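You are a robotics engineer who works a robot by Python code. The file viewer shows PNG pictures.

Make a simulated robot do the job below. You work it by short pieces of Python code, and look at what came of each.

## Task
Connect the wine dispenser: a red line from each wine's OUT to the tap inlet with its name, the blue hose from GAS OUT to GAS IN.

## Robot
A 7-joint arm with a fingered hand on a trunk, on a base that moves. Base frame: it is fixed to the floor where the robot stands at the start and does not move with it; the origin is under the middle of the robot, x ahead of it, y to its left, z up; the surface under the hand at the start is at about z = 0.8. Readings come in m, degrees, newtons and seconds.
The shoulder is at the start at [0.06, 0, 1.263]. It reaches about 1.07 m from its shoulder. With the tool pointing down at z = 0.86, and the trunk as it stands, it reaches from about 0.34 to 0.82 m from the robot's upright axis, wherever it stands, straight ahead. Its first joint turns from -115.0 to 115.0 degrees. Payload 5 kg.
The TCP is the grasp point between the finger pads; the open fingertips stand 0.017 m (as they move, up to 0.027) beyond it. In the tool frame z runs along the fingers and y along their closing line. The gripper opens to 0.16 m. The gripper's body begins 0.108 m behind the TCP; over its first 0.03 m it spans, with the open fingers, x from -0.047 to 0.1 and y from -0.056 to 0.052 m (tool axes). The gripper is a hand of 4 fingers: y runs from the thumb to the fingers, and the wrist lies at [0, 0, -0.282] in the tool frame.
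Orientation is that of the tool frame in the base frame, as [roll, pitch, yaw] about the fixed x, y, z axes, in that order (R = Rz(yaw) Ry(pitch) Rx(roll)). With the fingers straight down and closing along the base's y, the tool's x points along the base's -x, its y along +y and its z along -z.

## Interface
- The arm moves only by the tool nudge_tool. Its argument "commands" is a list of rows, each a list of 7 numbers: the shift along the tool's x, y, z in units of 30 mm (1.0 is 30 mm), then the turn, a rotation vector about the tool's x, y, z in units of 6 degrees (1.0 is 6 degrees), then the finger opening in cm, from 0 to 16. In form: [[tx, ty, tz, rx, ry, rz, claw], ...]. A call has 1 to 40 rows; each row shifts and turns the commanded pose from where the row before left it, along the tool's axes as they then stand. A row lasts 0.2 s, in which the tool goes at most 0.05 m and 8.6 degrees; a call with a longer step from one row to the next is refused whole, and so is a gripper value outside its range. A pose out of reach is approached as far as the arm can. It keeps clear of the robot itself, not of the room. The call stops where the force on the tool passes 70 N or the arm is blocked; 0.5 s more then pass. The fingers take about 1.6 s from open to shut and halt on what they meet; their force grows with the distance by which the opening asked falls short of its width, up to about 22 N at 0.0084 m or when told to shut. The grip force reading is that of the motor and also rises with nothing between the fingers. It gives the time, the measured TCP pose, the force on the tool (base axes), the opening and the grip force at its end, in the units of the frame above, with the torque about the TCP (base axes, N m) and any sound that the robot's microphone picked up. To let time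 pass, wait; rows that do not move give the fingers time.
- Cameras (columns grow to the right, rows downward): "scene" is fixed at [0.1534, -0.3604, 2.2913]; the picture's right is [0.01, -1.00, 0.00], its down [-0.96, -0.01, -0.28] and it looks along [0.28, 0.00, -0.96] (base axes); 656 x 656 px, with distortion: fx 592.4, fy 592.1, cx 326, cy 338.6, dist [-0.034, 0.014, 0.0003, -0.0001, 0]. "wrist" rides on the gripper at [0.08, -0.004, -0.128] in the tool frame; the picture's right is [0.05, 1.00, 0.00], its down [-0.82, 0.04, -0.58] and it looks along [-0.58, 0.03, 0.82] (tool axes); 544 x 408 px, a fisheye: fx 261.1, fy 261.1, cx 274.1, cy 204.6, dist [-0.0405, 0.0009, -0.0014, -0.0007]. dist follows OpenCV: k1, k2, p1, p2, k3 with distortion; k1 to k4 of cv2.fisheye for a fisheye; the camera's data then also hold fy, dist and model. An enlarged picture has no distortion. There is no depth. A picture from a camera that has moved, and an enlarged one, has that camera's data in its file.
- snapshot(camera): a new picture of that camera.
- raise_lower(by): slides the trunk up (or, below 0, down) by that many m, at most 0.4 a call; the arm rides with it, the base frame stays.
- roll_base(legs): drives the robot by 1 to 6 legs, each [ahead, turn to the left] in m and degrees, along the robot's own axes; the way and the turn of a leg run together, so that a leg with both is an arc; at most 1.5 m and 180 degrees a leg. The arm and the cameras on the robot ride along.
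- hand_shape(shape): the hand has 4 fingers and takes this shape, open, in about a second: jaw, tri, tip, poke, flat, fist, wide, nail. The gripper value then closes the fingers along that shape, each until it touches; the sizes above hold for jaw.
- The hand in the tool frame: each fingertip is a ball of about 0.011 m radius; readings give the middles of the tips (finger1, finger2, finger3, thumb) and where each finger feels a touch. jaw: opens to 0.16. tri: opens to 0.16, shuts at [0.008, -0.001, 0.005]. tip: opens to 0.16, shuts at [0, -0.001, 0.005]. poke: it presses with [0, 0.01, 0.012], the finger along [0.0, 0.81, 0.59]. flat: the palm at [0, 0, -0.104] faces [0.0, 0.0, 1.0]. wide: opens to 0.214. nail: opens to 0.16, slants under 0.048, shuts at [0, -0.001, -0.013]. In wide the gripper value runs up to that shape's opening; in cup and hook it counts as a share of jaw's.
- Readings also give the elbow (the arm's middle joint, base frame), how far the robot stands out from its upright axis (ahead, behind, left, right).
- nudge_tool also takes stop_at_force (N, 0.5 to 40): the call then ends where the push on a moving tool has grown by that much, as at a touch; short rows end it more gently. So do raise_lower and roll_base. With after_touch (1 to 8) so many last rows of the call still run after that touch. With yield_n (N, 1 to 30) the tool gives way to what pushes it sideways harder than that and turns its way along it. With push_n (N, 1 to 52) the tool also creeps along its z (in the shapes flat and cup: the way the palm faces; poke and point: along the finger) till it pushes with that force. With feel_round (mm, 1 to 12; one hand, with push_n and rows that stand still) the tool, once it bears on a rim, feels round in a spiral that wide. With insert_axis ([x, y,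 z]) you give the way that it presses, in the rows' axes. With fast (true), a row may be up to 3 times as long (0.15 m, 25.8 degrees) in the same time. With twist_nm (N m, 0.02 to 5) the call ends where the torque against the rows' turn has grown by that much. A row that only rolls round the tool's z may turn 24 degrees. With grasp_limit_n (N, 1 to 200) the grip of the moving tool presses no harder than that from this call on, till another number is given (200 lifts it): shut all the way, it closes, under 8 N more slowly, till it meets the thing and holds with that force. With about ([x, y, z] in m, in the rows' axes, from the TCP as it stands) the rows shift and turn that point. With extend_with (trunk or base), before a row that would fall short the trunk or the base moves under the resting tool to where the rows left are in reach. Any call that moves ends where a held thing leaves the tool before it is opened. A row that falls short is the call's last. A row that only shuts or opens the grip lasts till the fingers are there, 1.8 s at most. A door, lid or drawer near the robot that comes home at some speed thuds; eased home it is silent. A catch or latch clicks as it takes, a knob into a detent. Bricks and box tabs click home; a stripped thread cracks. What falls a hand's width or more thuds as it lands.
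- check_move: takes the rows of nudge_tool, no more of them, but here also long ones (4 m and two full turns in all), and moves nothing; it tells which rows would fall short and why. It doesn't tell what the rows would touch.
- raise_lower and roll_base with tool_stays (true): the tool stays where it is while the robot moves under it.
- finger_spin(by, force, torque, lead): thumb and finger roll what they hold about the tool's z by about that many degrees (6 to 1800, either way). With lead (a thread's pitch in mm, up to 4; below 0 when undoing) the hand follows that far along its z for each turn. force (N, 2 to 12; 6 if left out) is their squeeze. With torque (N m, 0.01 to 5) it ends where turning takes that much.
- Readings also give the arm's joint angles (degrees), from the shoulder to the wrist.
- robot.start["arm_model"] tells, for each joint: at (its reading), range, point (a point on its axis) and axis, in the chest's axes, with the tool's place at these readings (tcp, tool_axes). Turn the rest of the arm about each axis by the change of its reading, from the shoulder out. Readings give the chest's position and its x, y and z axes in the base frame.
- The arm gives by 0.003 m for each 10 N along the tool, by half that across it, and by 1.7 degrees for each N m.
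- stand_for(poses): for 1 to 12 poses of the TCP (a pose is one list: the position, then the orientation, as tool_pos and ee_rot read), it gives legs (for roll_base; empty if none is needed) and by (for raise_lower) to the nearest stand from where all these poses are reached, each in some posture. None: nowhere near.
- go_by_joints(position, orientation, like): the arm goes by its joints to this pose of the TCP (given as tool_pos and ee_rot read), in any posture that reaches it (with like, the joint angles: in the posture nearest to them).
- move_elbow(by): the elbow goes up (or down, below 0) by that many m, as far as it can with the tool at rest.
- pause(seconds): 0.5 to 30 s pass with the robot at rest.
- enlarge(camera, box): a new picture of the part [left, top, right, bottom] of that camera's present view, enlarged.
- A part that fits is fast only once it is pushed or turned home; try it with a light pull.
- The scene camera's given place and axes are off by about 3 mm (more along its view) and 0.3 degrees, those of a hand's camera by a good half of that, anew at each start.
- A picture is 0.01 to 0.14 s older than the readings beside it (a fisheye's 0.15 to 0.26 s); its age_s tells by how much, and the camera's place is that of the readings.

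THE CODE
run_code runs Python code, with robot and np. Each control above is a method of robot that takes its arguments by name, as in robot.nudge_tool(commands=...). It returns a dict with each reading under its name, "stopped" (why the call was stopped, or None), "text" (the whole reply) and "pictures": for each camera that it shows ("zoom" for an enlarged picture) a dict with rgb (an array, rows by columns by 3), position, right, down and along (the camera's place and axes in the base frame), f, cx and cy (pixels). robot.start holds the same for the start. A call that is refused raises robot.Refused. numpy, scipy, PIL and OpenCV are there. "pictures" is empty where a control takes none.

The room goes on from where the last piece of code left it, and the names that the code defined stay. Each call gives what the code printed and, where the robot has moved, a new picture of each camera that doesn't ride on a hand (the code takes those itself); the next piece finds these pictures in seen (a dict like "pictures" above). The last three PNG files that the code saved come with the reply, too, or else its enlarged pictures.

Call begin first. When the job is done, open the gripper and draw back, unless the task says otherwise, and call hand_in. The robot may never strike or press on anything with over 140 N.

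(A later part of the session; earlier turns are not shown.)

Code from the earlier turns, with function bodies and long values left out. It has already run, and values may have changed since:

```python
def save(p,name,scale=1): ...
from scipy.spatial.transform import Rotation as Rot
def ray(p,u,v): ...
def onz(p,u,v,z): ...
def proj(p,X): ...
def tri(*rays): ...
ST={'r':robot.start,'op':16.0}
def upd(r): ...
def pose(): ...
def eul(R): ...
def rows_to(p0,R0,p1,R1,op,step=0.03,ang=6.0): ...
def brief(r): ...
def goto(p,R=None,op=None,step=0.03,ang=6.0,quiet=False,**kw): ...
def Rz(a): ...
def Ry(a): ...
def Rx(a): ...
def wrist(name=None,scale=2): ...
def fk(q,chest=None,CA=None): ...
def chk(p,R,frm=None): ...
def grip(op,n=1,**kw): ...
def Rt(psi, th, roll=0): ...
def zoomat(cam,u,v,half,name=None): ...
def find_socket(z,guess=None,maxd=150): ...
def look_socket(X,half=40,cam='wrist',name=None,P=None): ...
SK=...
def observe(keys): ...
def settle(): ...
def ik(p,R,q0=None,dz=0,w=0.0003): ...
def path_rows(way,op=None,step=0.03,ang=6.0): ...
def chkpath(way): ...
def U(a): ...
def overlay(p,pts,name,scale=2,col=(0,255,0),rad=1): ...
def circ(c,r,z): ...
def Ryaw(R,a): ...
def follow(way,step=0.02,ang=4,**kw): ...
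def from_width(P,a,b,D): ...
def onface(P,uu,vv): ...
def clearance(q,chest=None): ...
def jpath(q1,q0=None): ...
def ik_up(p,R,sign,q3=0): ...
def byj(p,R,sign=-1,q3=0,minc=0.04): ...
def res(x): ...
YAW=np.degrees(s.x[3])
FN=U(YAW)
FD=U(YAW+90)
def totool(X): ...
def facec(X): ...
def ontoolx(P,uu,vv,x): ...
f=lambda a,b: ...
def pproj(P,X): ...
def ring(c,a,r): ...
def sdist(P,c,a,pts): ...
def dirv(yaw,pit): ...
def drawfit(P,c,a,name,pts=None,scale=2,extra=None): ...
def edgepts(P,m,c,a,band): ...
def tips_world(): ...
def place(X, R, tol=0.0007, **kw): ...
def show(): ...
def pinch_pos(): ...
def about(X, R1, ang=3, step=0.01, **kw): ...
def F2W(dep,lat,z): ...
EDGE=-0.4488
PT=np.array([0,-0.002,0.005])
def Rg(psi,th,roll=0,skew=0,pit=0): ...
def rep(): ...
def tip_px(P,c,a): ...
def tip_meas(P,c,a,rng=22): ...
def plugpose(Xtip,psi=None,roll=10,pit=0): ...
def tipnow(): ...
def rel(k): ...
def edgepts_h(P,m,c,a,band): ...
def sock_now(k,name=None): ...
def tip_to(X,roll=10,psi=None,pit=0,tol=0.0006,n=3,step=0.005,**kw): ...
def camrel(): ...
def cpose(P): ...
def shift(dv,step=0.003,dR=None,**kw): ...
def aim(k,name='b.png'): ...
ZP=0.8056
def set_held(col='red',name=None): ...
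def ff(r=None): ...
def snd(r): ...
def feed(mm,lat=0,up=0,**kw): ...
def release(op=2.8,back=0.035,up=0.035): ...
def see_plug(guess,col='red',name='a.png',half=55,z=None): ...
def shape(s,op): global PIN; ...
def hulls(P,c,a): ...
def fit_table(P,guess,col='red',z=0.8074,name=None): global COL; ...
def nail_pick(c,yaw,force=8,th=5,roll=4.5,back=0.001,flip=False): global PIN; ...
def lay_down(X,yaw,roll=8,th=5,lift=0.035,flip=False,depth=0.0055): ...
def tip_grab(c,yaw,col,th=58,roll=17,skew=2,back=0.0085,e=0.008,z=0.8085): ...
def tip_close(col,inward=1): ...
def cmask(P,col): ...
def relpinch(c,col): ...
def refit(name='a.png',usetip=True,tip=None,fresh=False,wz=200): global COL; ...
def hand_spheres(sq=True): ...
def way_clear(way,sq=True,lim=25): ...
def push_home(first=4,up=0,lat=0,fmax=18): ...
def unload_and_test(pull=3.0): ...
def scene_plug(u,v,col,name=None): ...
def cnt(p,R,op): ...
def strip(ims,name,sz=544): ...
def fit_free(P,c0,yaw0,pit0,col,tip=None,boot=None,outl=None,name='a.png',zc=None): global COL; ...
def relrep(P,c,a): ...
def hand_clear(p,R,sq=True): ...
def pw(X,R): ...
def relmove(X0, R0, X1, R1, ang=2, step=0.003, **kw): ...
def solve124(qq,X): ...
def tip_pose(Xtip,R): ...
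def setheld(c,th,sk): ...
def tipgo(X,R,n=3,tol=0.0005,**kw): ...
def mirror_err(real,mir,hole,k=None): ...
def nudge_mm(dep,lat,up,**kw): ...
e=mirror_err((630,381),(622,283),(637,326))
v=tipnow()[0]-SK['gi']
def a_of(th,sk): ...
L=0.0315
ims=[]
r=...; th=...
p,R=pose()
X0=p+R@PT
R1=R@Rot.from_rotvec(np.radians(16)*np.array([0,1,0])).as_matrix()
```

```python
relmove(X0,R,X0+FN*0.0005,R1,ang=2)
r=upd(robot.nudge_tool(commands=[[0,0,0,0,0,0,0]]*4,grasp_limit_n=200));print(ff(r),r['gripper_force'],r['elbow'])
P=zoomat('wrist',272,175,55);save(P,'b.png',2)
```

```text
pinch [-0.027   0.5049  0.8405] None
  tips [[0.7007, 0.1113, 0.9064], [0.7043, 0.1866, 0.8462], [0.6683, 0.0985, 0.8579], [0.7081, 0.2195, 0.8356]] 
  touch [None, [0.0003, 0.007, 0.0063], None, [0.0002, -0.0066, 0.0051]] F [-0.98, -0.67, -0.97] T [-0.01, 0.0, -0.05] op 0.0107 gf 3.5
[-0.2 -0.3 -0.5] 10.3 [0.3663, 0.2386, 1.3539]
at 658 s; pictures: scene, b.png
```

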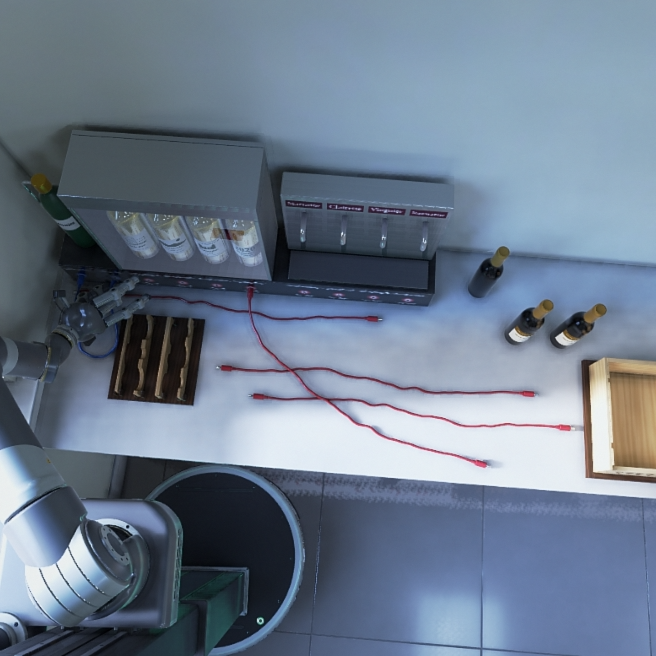

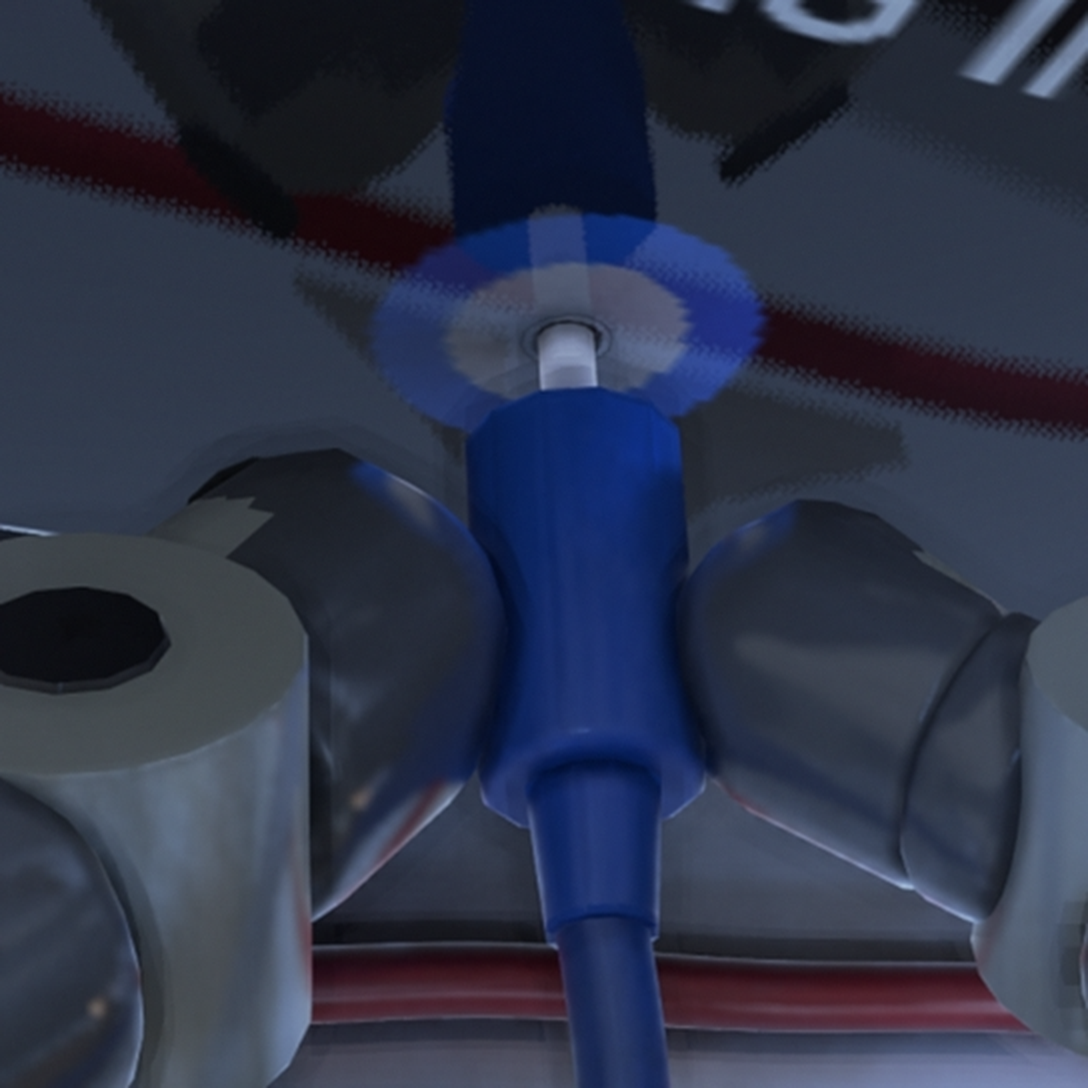

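```python
setheld([2.6,0.3,10.0],59,4.0)
ok=push_home(first=2,fmax=19);print('snap',ok,ST['r']['gripper_force'])
```

```text
tip [5.5 2.2 3.7] F [-2.  -0.6 -0.6] op 0.0109 touch [1, 3] [] 
tip [6.1 1.1 3. ] F [-4.6 -1.1 -0.9] op 0.0111 touch [1, 3] [] 
tip [7.6 1.8 4.5] F [-5.4 -0.6 -1.7] op 0.0111 touch [1, 3] [] 
tip [9.2 1.7 5.2] F [-7.5 -0.6 -1.3] op 0.0112 touch [1, 3] [] 
tip [8.8 1.2 3.8] F [-10.4  -0.7  -1.2] op 0.0111 touch [1, 3] [] 
tip [10.6  1.4  3.5] F [-12.2  -0.8  -0.8] op 0.0112 touch [1, 3] [] 
tip [11.3  1.1  3.8] F [-15.   -1.5  -0.9] op 0.0117 touch [1, 3] [] 
tip [14.7  1.8  4. ] F [-13.4  -1.5  -1.2] op 0.0117 touch [0, 1, 3] ['heard: snap'] 
tip [14.8  1.8  3.9] F [-14.6  -1.8  -1.3] op 0.0118 touch [0, 1, 3] [] 
snap True 21.9
at 666 s; pictures: scene, a.png
```

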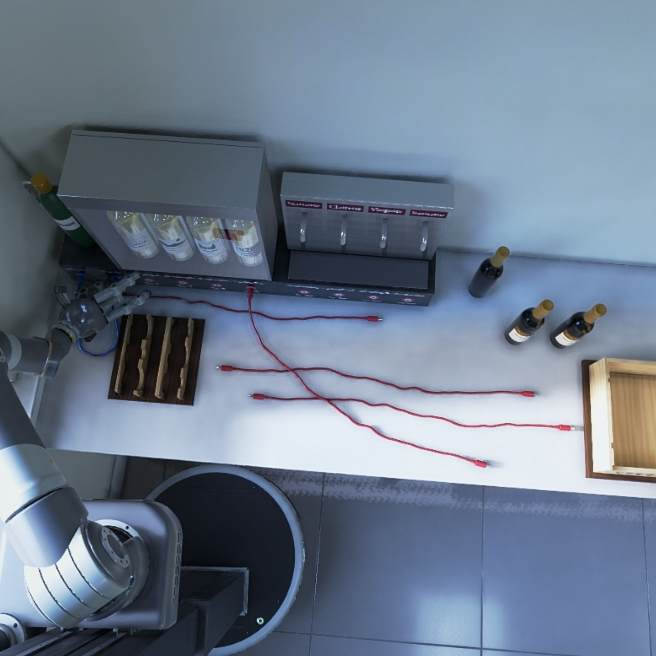

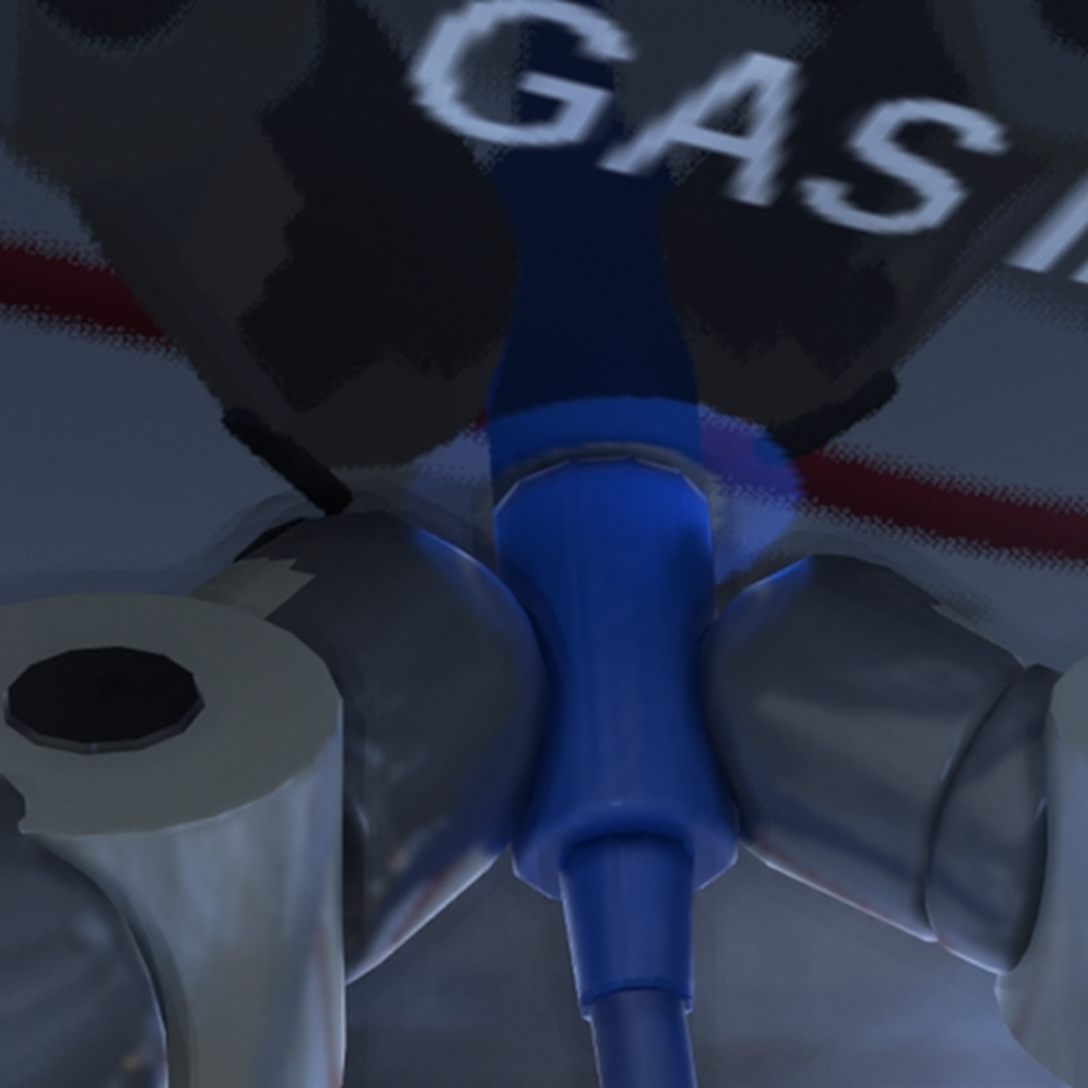

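```python
unload_and_test()
release();print(ST['r']['elbow'],ST['r']['joint angles']);wrist('w.png');
```

```text
tip [14.7  1.8  4.1] F [-10.6  -1.2  -1.4] op 0.0118 touch [0, 1, 3] [] 
tip [14.4  1.8  4.6] F [-5.1 -1.7 -3.6] op 0.0117 touch [0, 1, 3] [] 
tip [13.5  0.9  4.8] F [ 0.1 -1.7 -3.5] op 0.011 touch [1, 3] [] 
tip [13.3  0.9  4.9] F [ 3.2 -2.2 -3.5] op 0.0109 touch [1, 3] [] 
tip [13.5  0.9  4.9] F [ 1.1 -2.1 -3.3] op 0.0109 touch [1, 3] [] 
t=672.8 pos=[0.7106, 0.2016, 0.8449] rot=[142.2, -54.1, 22.8] F=[-0.7, -0.3, -0.5] op=0.0146 gf=0.1 stop=None [[0.0304, 0.095, 0.0057], [0.0009, 0.0179, 0.0058], [-0.0304, 0.0941, 0.0056], [-0.0006, -0.0187, 0.0043]]
t=673.6 pos=[0.7116, 0.2024, 0.8449] rot=[142.2, -54.1, 22.8] F=[-1.9, -0.3, 0.1] op=0.0329 gf=0.1 stop=None [[0.0299, 0.1227, -0.0148], [0.0004, 0.0252, 0.0064], [-0.0298, 0.122, -0.0123], [0.0002, -0.0295, 0.004]]
[0.3553, 0.2488, 1.3923] [-40.1, 79.1, -2.9, 92.6, -133.6, 65.7, -138.8]
at 677 s; pictures: scene, a.png, w.png
```

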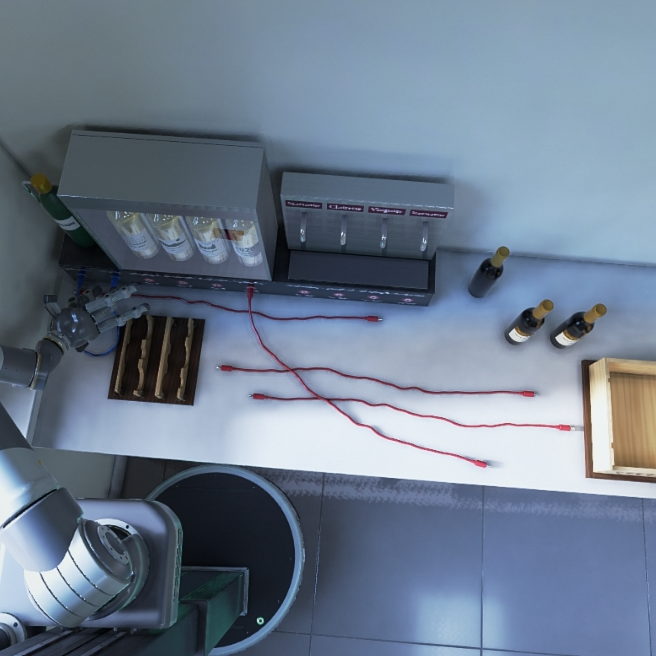

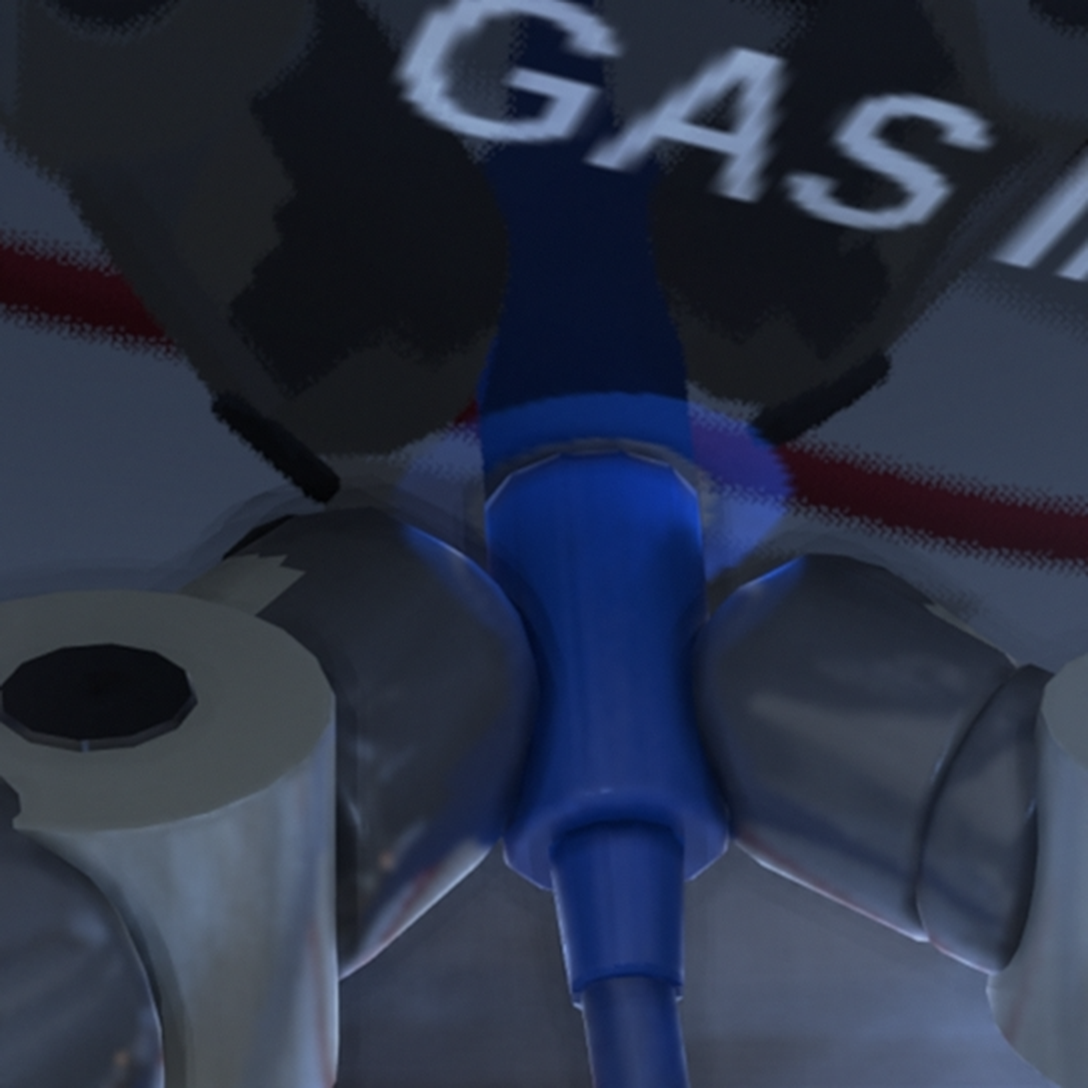

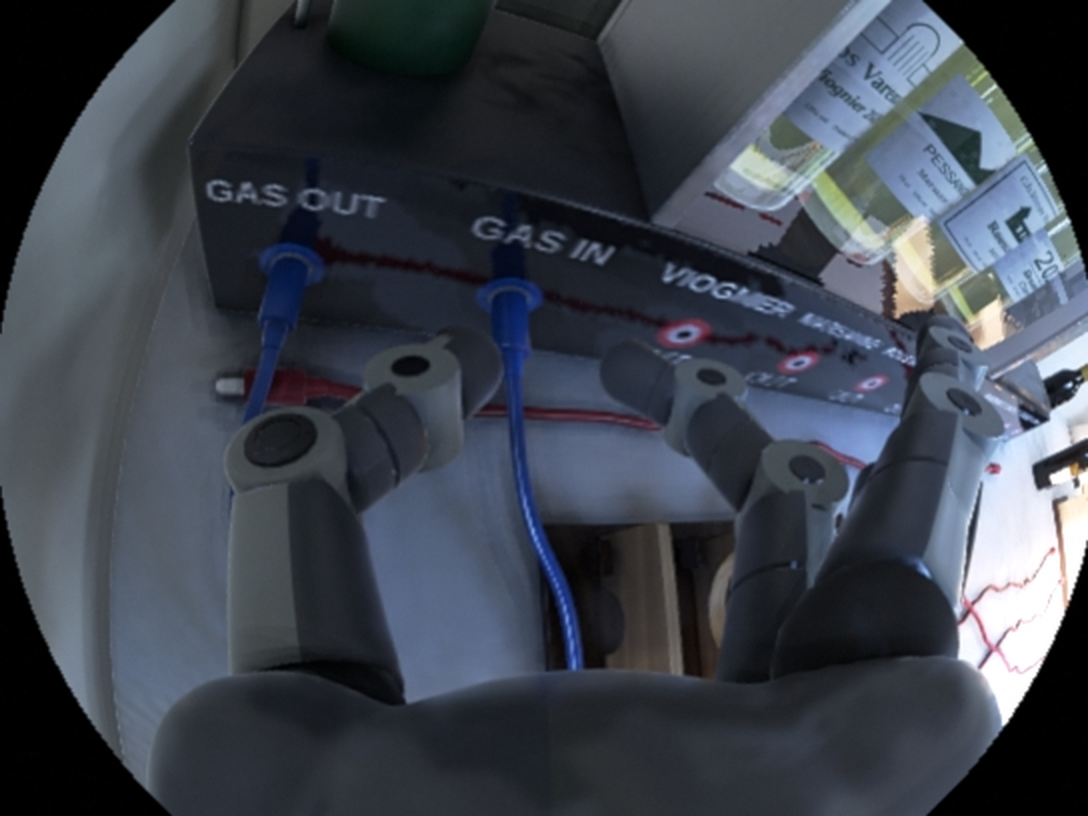

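```python
p,R=pose()
way=[pw(F2W(-0.085,0.47,0.92),Rg(YAW-3,55,15)),pw(F2W(-0.13,0.36,0.98),Rg(YAW,45,8)),pw(F2W(-0.16,0.15,1.0),Rg(YAW,35,0))]
print(way_clear(way,False),chkpath(way))
for w in way:
    r=follow([w],step=0.025,ang=5);print('   elbow',r['elbow'])
    if r['stopped']: break
o=scene_plug(481,464,'red','a.png')
for dz in (0,-0.1,-0.15):
    print(dz,ik(*pw([o[0][0],o[0][1],0.813],Rt(o[1],5,4.5)),q0=[65,80,0,70,0,-30,0],dz=dz))
```

```text
{'wall': (23, 24)} 9 rows: would fall short: row 5, 6, 7, 8, 9 (row 5: joint 5 at its end (1 is at the shoulder); short by 0.01 m and 1.0 degrees; another posture of the arm reaches the last pose; with extend_with the robot looks for a place from which the rows are in reach)
t=677.6 pos=[0.6422, 0.1704, 0.923] rot=[155.2, -52.0, 13.2] F=[0.2, 0.2, -0.3] op=0.0284 gf=0.0 stop=None [-35.1, 67.7, -1.6, 109.6, -144.4, 62.3, -126.4]
   elbow [0.3658, 0.215, 1.4758]
time_s: 679.2
tool_pos: [0.5919, 0.0728, 0.9802]
ee_rot: [167.6, -44.9, 4.9]
ft_force: [0.2, 0.7, 0.5]
wrist_torque: [-0.01, 0.01, -0.05]
opening: 0.0284
gripper_force: 0.0
shape: tip
fingertips: [[0.0299, 0.1241, -0.014], [0.0004, 0.0252, 0.0064], [-0.0304, 0.1235, -0.015], [0.0005, -0.0272, 0.0054]]
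joint angles: [-12.3, 51.7, 6.7, 130.5, -163.9, 59.1, -122.6]
elbow: [0.3793, 0.0714, 1.5687]
out of reach, approached as far as the arm can: row 6 (row 6: joint 5 at its end (1 is at the shoulder); short by 0.007 m and 1.0 degrees)
joints allow a turn about the tool's z of: [310.0, -50.0]
trunk travel left (down, up): [-0.969, 0.021]
robot x, y, heading: [0.0021, 0.0001, 0.2]
stands out: [0.62, 0.302, 0.345, 0.345]
chest position: [0.0002, 0.001, 1.3586]
chest axes: [[1.0, 0.0001, -0.0002], [-0.0001, 1.0, -0.0005], [0.0002, 0.0005, 1.0]]
t=679.2 pos=[0.5919, 0.0728, 0.9802] rot=[167.6, -44.9, 4.9] F=[0.2, 0.7, 0.5] op=0.0284 gf=0.0 stop=None [-12.3, 51.7, 6.7, 130.5, -163.9, 59.1, -122.6]
   elbow [0.3793, 0.0714, 1.5687]
time_s: 679.7
tool_pos: [0.5944, 0.0719, 0.9811]
ee_rot: [167.6, -45.0, 5.0]
ft_force: [0.2, 0.2, -0.3]
wrist_torque: [0.0, 0.0, -0.01]
opening: 0.0284
gripper_force: 0.0
shape: tip
fingertips: [[0.0299, 0.1241, -0.014], [0.0004, 0.0252, 0.0064], [-0.0304, 0.1235, -0.015], [0.0005, -0.0272, 0.0054]]
joint angles: [-9.9, 51.9, 8.8, 130.6, -164.1, 60.3, -124.8]
elbow: [0.3801, 0.062, 1.5682]
out of reach, approached as far as the arm can: row 1 (row 1: joint 5 at its end (1 is at the shoulder); short by 0.024 m and 1.0 degrees)
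joints allow a turn about the tool's z of: [310.0, -50.0]
trunk travel left (down, up): [-0.969, 0.021]
robot x, y, heading: [0.0021, 0.0001, 0.2]
stands out: [0.619, 0.302, 0.345, 0.345]
chest position: [-0.0001, 0.0011, 1.3585]
chest axes: [[1.0, 0.0, 0.0001], [0.0, 1.0, -0.0005], [-0.0001, 0.0005, 1.0]]
t=679.7 pos=[0.5944, 0.0719, 0.9811] rot=[167.6, -45.0, 5.0] F=[0.2, 0.2, -0.3] op=0.0284 gf=0.0 stop=None [-9.9, 51.9, 8.8, 130.6, -164.1, 60.3, -124.8]
   elbow [0.3801, 0.062, 1.5682]
scene plug [ 0.2686 -0.74    0.8075] -105.6 [-0.4012 -0.4653  0.8075]
0 (array([ 70. , 103.4, -18.4,  12.1,  -7.5,  72.5, 104.2]), 0.0144, array([[ 0.174, -0.349,  1.232],
       [ 0.289, -0.703,  1.101]]))
-0.1 (array([ 66.5,  88.9, -22.5,  28.1,  -2.9,  74.3,  99.8]), 0.0004, array([[ 0.201, -0.36 ,  1.23 ],
       [ 0.295, -0.721,  1.098]]))
-0.15 (array([ 64.8,  82. , -24. ,  35.3,  -1.6,  74.7,  97.8]), 0.0003, array([[ 0.211, -0.357,  1.227],
       [ 0.295, -0.721,  1.098]]))
at 680 s; pictures: scene, a.png
```

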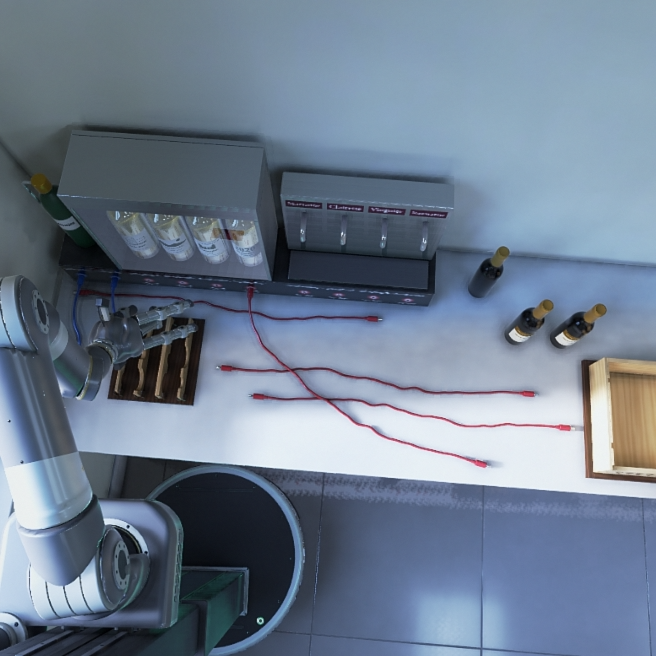

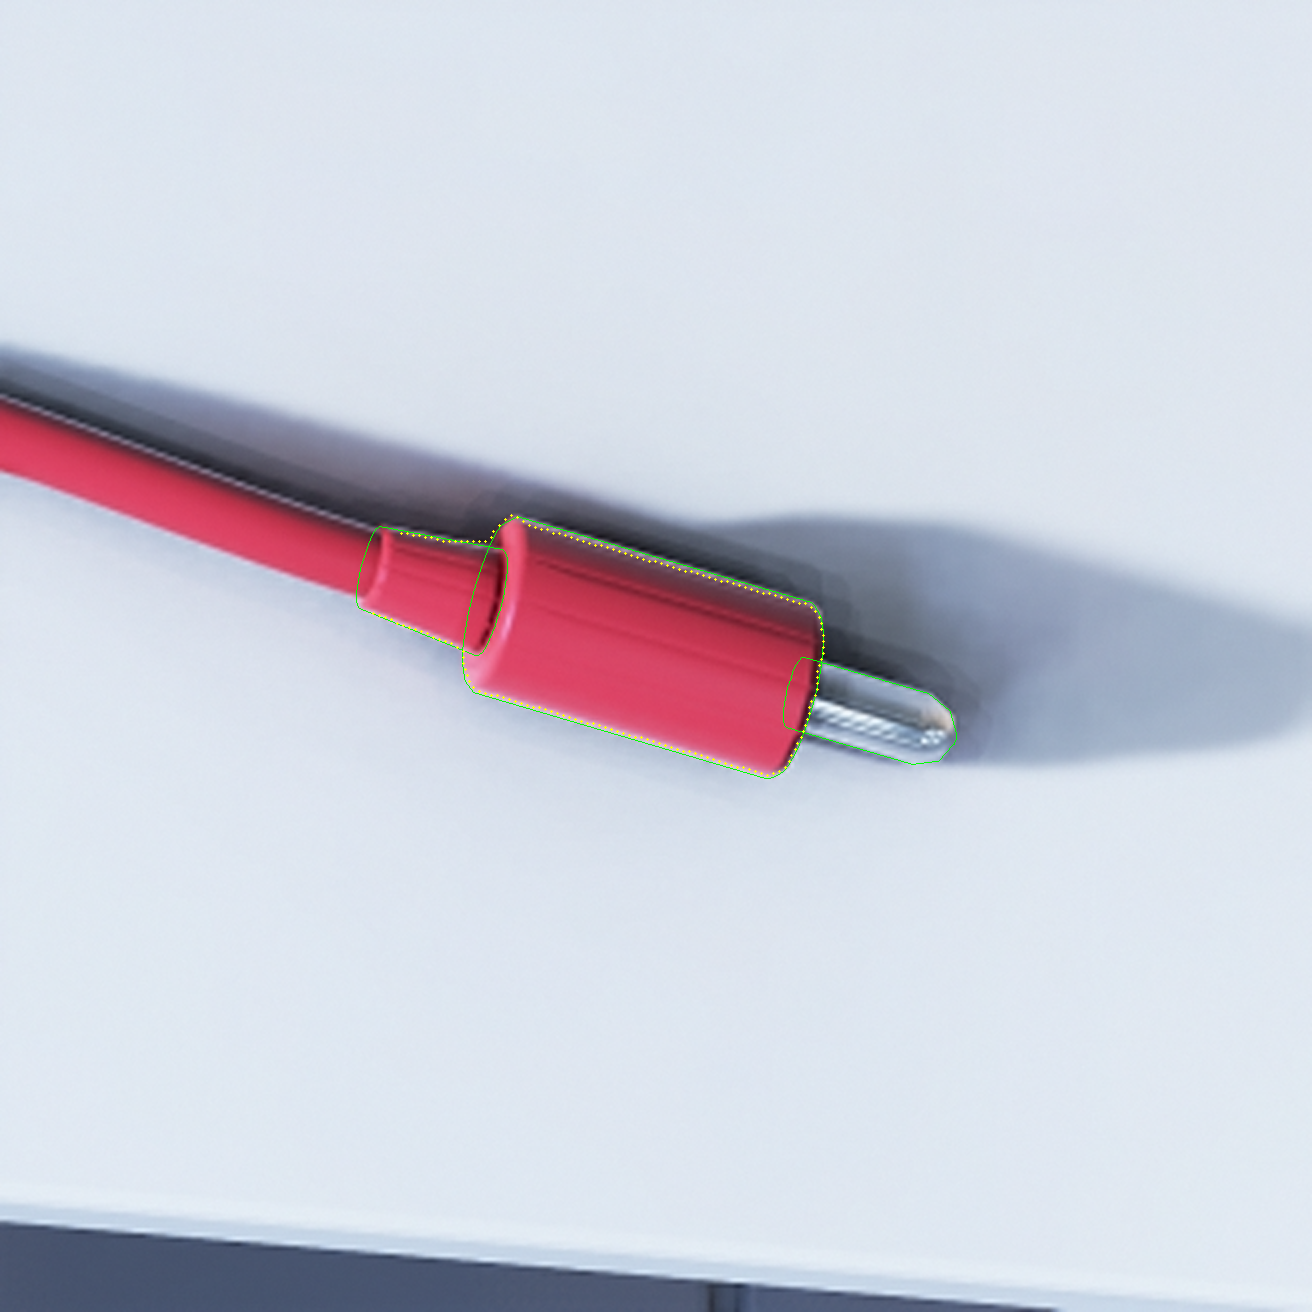

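```python
def jcheck(q1,q0=None,n=13,verbose=False):
    q0=np.array(ST['r']['joint angles'] if q0 is None else q0);o={}
    for t in np.linspace(0,1,n):
        pp,RR,pts,_=fk(q0+(np.array(q1)-q0)*t)
        if verbose: print(pp.round(2),RR[:,2].round(2))
        for k,v in hand_clear(pp,RR,False).items(): o[k]=min(o.get(k,999),v[0])
    return o,jpath(q1,q0)
pt=np.array([0.36,-0.52,1.06]);Rv=Rt(-100,8,0)
for s in (1,-1):
    q,e=ik_up(pt,Rv,s);print(s,q,e,jcheck(q,verbose=(s==1)))
```

```text
[0.59 0.07 0.98] [ 0.71 -0.15 -0.69]
[ 0.6  -0.02  0.99] [ 0.64 -0.36 -0.68]
[ 0.6  -0.11  1.  ] [ 0.51 -0.52 -0.68]
[ 0.57 -0.18  1.  ] [ 0.35 -0.63 -0.69]
[ 0.54 -0.25  1.01] [ 0.18 -0.68 -0.71]
[ 0.51 -0.3   1.01] [ 0.02 -0.68 -0.74]
[ 0.47 -0.34  1.01] [-0.12 -0.62 -0.78]
[ 0.44 -0.37  1.01] [-0.22 -0.53 -0.82]
[ 0.41 -0.39  1.02] [-0.27 -0.42 -0.87]
[ 0.39 -0.42  1.02] [-0.27 -0.31 -0.91]
[ 0.38 -0.45  1.03] [-0.22 -0.22 -0.95]
[ 0.37 -0.48  1.04] [-0.13 -0.16 -0.98]
[ 0.35 -0.52  1.06] [-0.03 -0.14 -0.99]
1 [ 58.  43.   0.  98. -20.  39. 130.] 0.0 ({'rack': 119, 'counter': 115, 'plinth': 122, 'cab': 74, 'wall': 205, 'sill': 229, 'bottle': 319}, {'wall': 0.169, 'disp': 0.066, 'bottle': 0.318, 'counter': 0.113})
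-1 [  48.   43.  -13.   98. -164.  -39.  -41.] 0.0 ({'rack': 115, 'counter': 145, 'plinth': 86, 'cab': 48, 'wall': 205, 'sill': 229, 'bottle': 339}, {'wall': 0.169, 'disp': 0.044, 'bottle': 0.327, 'counter': 0.144})
at 680 s; pictures: none, as the robot has not moved
```

```python
byj(pt,Rv,sign=1)
r=upd(robot.raise_lower(by=-0.13));print(brief(r),r['chest position'])
for nm,w in (('grab',pw(F2W(EDGE+0.008,-0.42,0.8085),Rg(-100,58,-15))),('grab2',pw(F2W(EDGE+0.008,-0.34,0.8085),Rg(-100,58,-15))),('mid',pw(F2W(-0.28,-0.3,0.87),Rg(-50,58,10))),('ct',pw(SK['ct']-FN*0.03,Rg(YAW,58,18)))):
    print(nm,ik_up(*w,1),ik_up(*w,-1))
```

```text
[ 58.  43.   0.  98. -20.  39. 130.] 0.0 {'wall': 0.169, 'disp': 0.066, 'bottle': 0.318, 'counter': 0.113}
t=687.0 pos=[0.3609, -0.5201, 1.06] rot=[180.0, -7.8, -99.9] F=[0.6, -0.1, 0.7] op=0.0284 gf=0.2 stop=None [55.5, 42.7, -2.7, 97.9, -16.1, 39.1, 127.2]
t=689.2 pos=[0.3606, -0.5203, 0.9295] rot=[-179.8, -7.8, -99.8] F=[-0.1, 0.0, 0.5] op=0.0284 gf=0.0 stop=None [-0.0003, -0.0004, 1.2295]
grab (array([ 12., 110., -67., 102., 164.,  37.,  27.]), 0.0001) (array([ 69.,  68.,   0., 102.,  41., -59., 119.]), 0.0)
grab2 (array([ 111.,   87.,   46.,  114.,  164.,   92., -150.]), 0.0001) (array([ 64.,  66.,   0., 114.,  46., -70., 127.]), 0.0)
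mid (array([  62.,   57.,   -0.,  116.,  157.,   61., -117.]), 0.0) (array([ 62.,  57.,  -0., 116.,  10., -61.,  95.]), 0.0)
ct (array([  42.,   65.,    0.,  103.,  133.,   57., -119.]), 0.0) (array([ 42.,  65.,  -0., 103., -17., -57.,  92.]), 0.0)
at 689 s; pictures: scene
```

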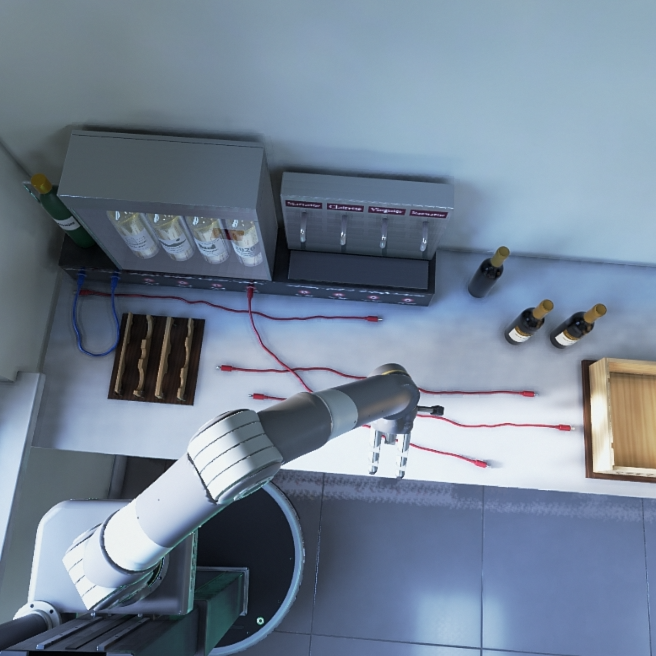

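```python
shape('nail',2.6)
c0=o[0]+[0.002,0.007,0];yaw=o[1]
way=[pw([c0[0],c0[1],0.88],Rt(yaw,5,4.5)),pw([c0[0],c0[1],0.845],Rt(yaw,5,4.5))]
print(way_clear(way,False),chkpath(way));follow(way,step=0.025);settle()
c,yaw,e=see_plug(c0,'red','a.png')
```

```text
{'counter': (13, 17)} 6 rows: every row is in reach
t=696.0 pos=[0.2646, -0.7326, 0.834] rot=[175.4, -5.1, -105.5] F=[-0.1, 0.5, 0.0] op=0.0258 gf=0.0 stop=None [69.8, 79.2, -6.2, 39.3, -20.3, 70.7, 105.7]
plug [ 0.2671 -0.7447  0.8056] -105.5 0.6 face [-0.4024 -0.47    0.8056]
at 696 s; pictures: scene, a.png
```

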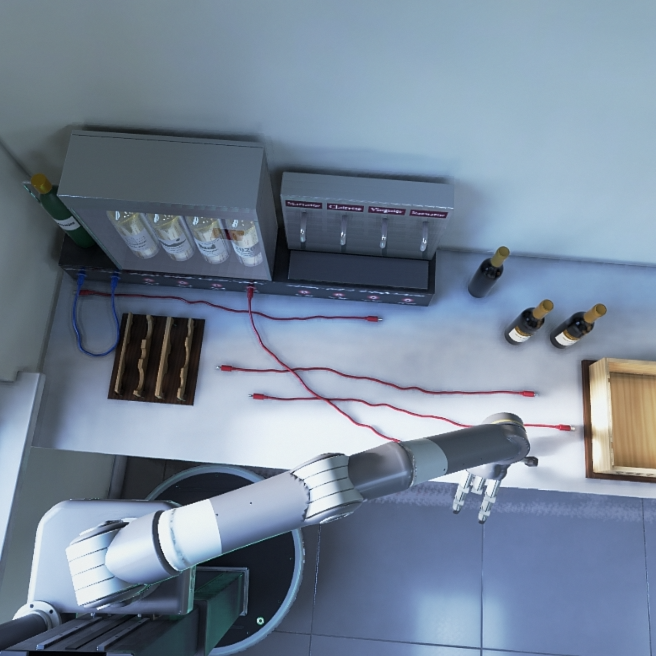

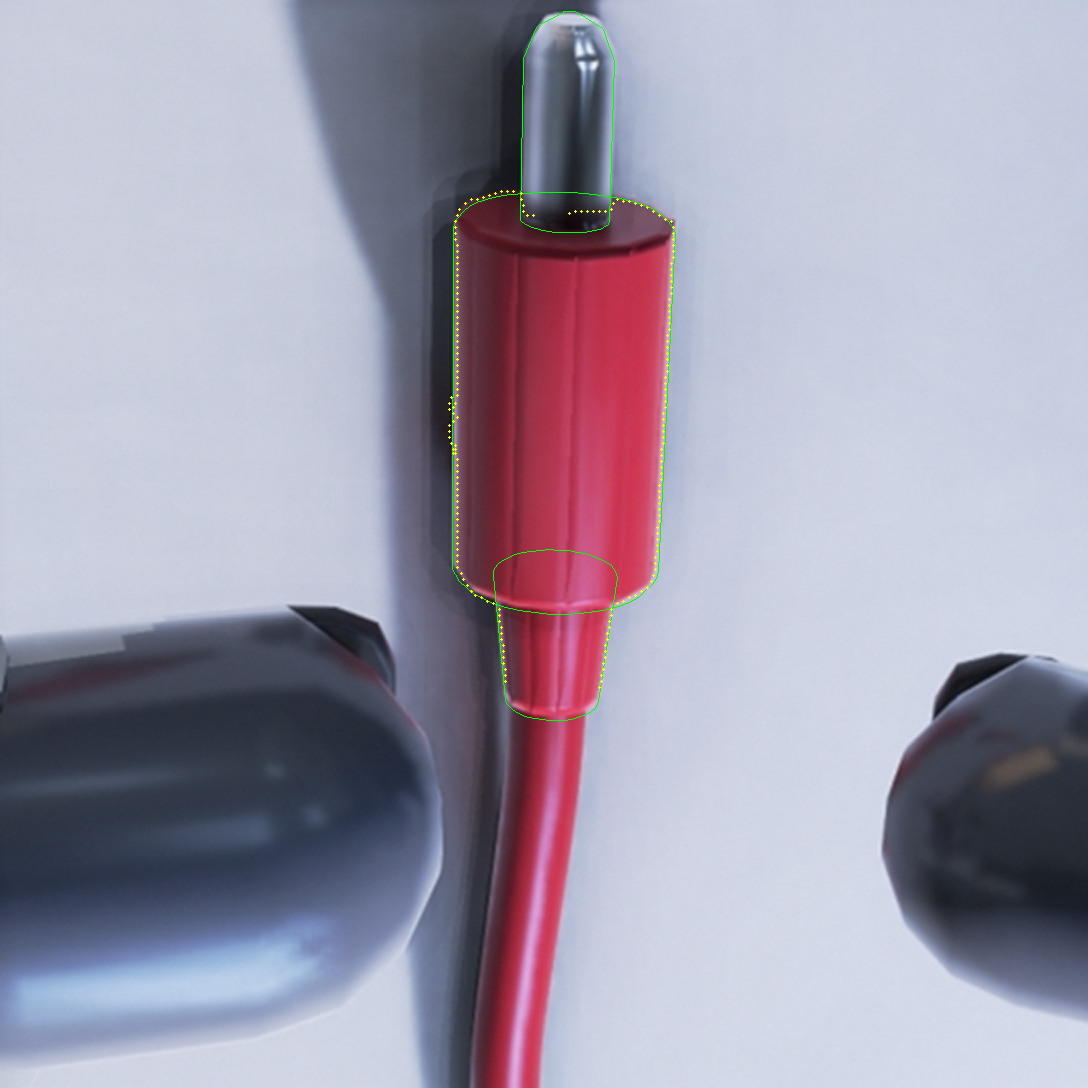

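```python
ok=nail_pick(c,yaw,force=15);print(ok)
wrist('b.png',1)
if ok:
    X=F2W(EDGE+0.012,-0.447,0.8074)
    about(X+[0,0,0.025],Rt(-103,5,4),step=0.008)
    lay_down(X,-103,roll=3)
    settle();c,yaw,e=see_plug(X,'red','a.png');wrist('w.png')
```

```text
pinch [ 0.2674 -0.744   0.8174] err [ 0.1 -0.3  0.4] t=698.0 pos=[0.2642, -0.7443, 0.8047] rot=[175.3, -5.1, -104.8] F=[-0.1, -0.1, -0.5] op=0.0258 gf=0.1 stop=None
  tips [[0.1549, -0.7457, 0.8115], [0.2528, -0.7415, 0.8126], [0.1666, -0.6872, 0.8066], [0.2838, -0.7501, 0.8123]] 
  touch [None, [0.0, 0.0056, -0.0095], None, [-0.0007, -0.011, -0.0089]] F [-0.12, -0.25, 2.21] T [-0.02, -0.01, 0.03] op 0.0096 gf 4.5
  tips [[0.164, -0.7493, 0.8211], [0.2538, -0.7419, 0.8278], [0.1799, -0.6916, 0.8159], [0.2836, -0.7494, 0.8282]] 
  touch [None, [0.0004, 0.0053, -0.0096], None, [0.0, -0.0092, -0.0107]] F [0.15, 0.0, -0.11] T [0.0, 0.01, -0.02] op 0.0079 gf 15.1
True
t=705.2 pos=[0.2308, -0.7175, 0.8204] rot=[175.9, -4.9, -102.9] F=[0.1, 0.3, -0.7] op=0.0079 gf=14.4 stop=None [72.1, 74.7, -5.2, 50.9, -17.6, 61.1, 103.9]
t=705.7 pos=[0.2317, -0.7203, 0.8115] rot=[177.0, -5.0, -103.0] F=[0.1, 0.7, 0.1] op=0.0079 gf=15.0 stop=None [72.6, 75.3, -4.7, 50.9, -16.7, 59.5, 104.0]
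pinch [ 0.2346 -0.7186  0.8159] err [-0.1  0.4 -0.9] t=707.2 pos=[0.2318, -0.7191, 0.8031] rot=[177.3, -4.9, -103.0] F=[0.2, -0.6, -0.2] op=0.0079 gf=14.8 stop=None
  tips [[0.134, -0.7265, 0.8027], [0.2216, -0.7157, 0.8126], [0.1469, -0.6689, 0.7979], [0.2516, -0.7222, 0.8141]] 
  touch [None, [0.0002, 0.0051, -0.0096], None, [0.0003, -0.0087, -0.0111]] F [0.7, -0.6, 0.2] T [0.01, 0.01, -0.01] op 0.0078 gf 15.0
plug [ 0.2333 -0.7173  0.8056] -104.8 0.5 face [-0.4379 -0.4449  0.8056]
at 712 s; pictures: scene, b.png, a.png, w.png
```

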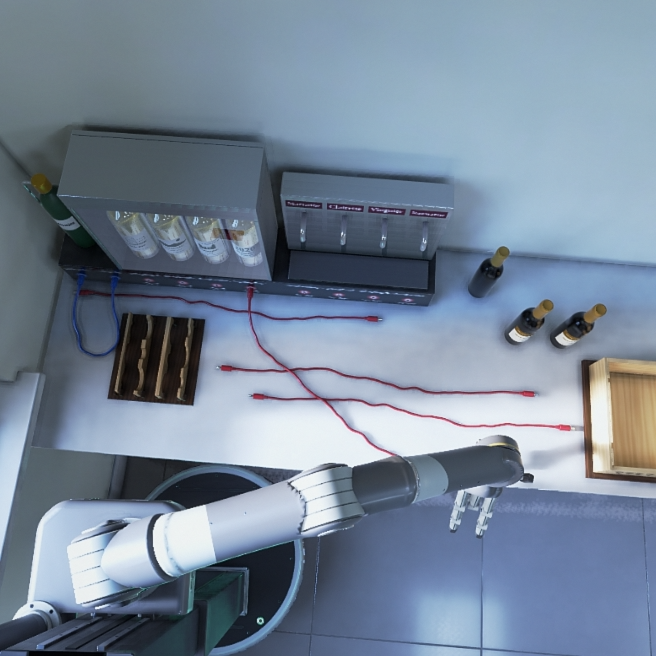

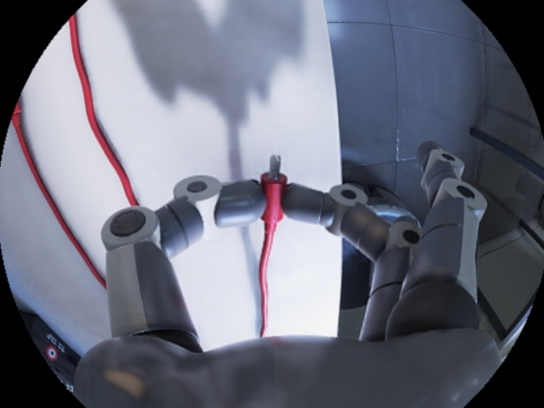

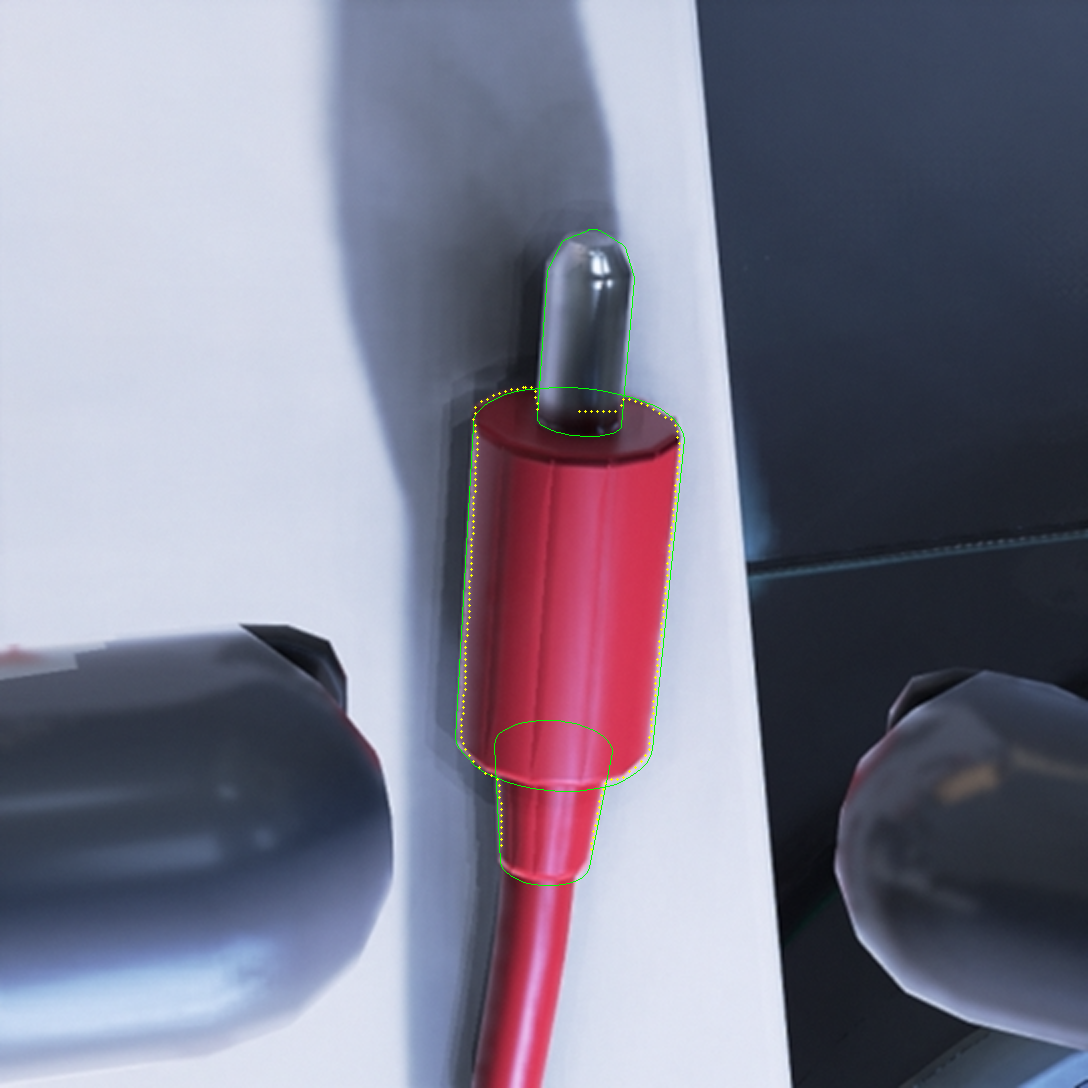

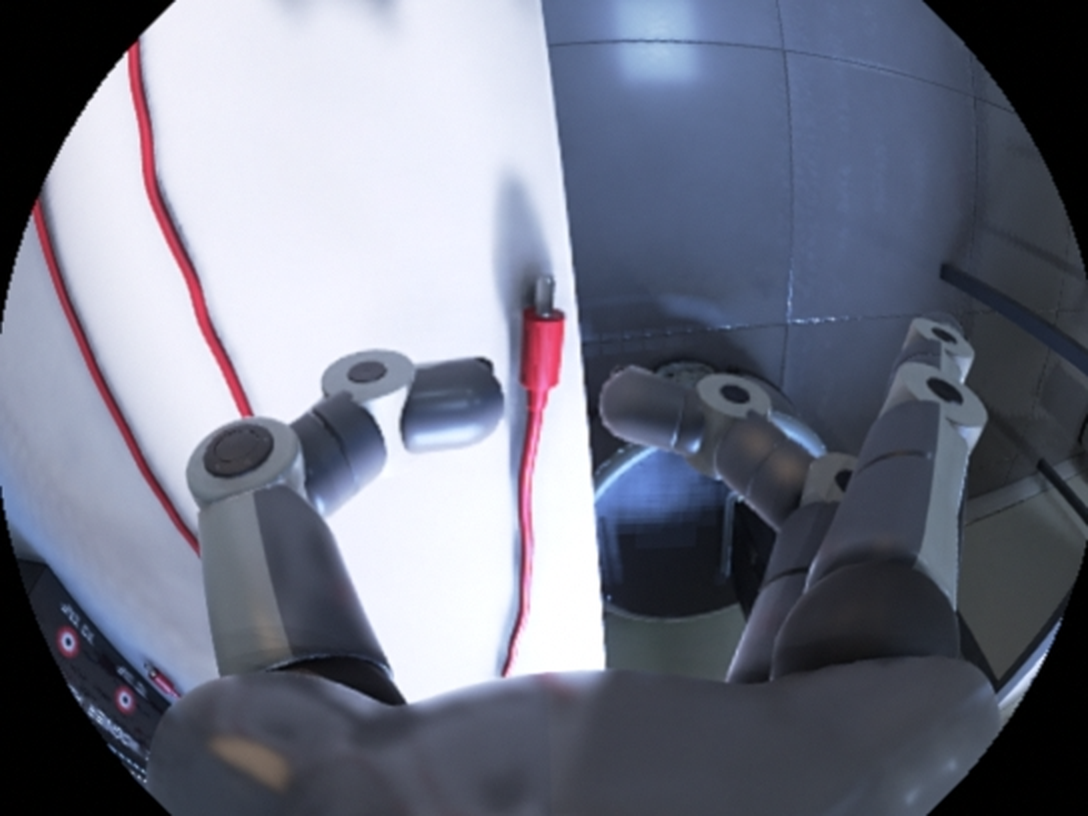

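```python
W=wrist();uu,vv=proj(W,np.array([X[0],X[1],ZP]))[0];P=zoomat('wrist',uu,vv,55)
E=[facec(onz(P,u/2,v/2,ZP-0.0074)) for u,v in ((705,110),(750,590),(785,1000))];print(E)
p,R=pose();goto(p+[0,0,0.04],R,step=0.02,quiet=True)
shape('tip',3.4)
Rq=Rg(yaw,58,-15);Xh=F2W(-0.444,-0.436,0.85)
way=[pw(Xh+[0,0,0.02],Rg(yaw,30,-5)),pw(Xh,Rq)];print(way_clear(way,False),chkpath(way),ik(*way[-1]))
print(cnt(*pw(F2W(EDGE+0.007,-0.436,0.8085),Rq),1.3),hand_clear(*pw(F2W(EDGE+0.007,-0.436,0.8085),Rq),True))
```

```text
[array([-0.4517, -0.4762,  0.7982]), array([-0.4519, -0.4397,  0.7982]), array([-0.4519, -0.4014,  0.7982])]
{} 6 rows: every row is in reach (array([ 45.8,  68.3, -25.5, 102. ,  41.4, -41.8, 135.2]), 0.0002, array([[ 0.308, -0.28 ,  1.342],
       [ 0.25 , -0.462,  0.996]]))
[91.  1.  3. 12. 34.] {'rack': (452, 24), 'counter': (-4, 14), 'plinth': (381, 13), 'cab': (447, 24), 'wall': (791, 24), 'sill': (757, 24), 'bottle': (325, 19)}
at 717 s; pictures: scene, 1017_zoom.png
```

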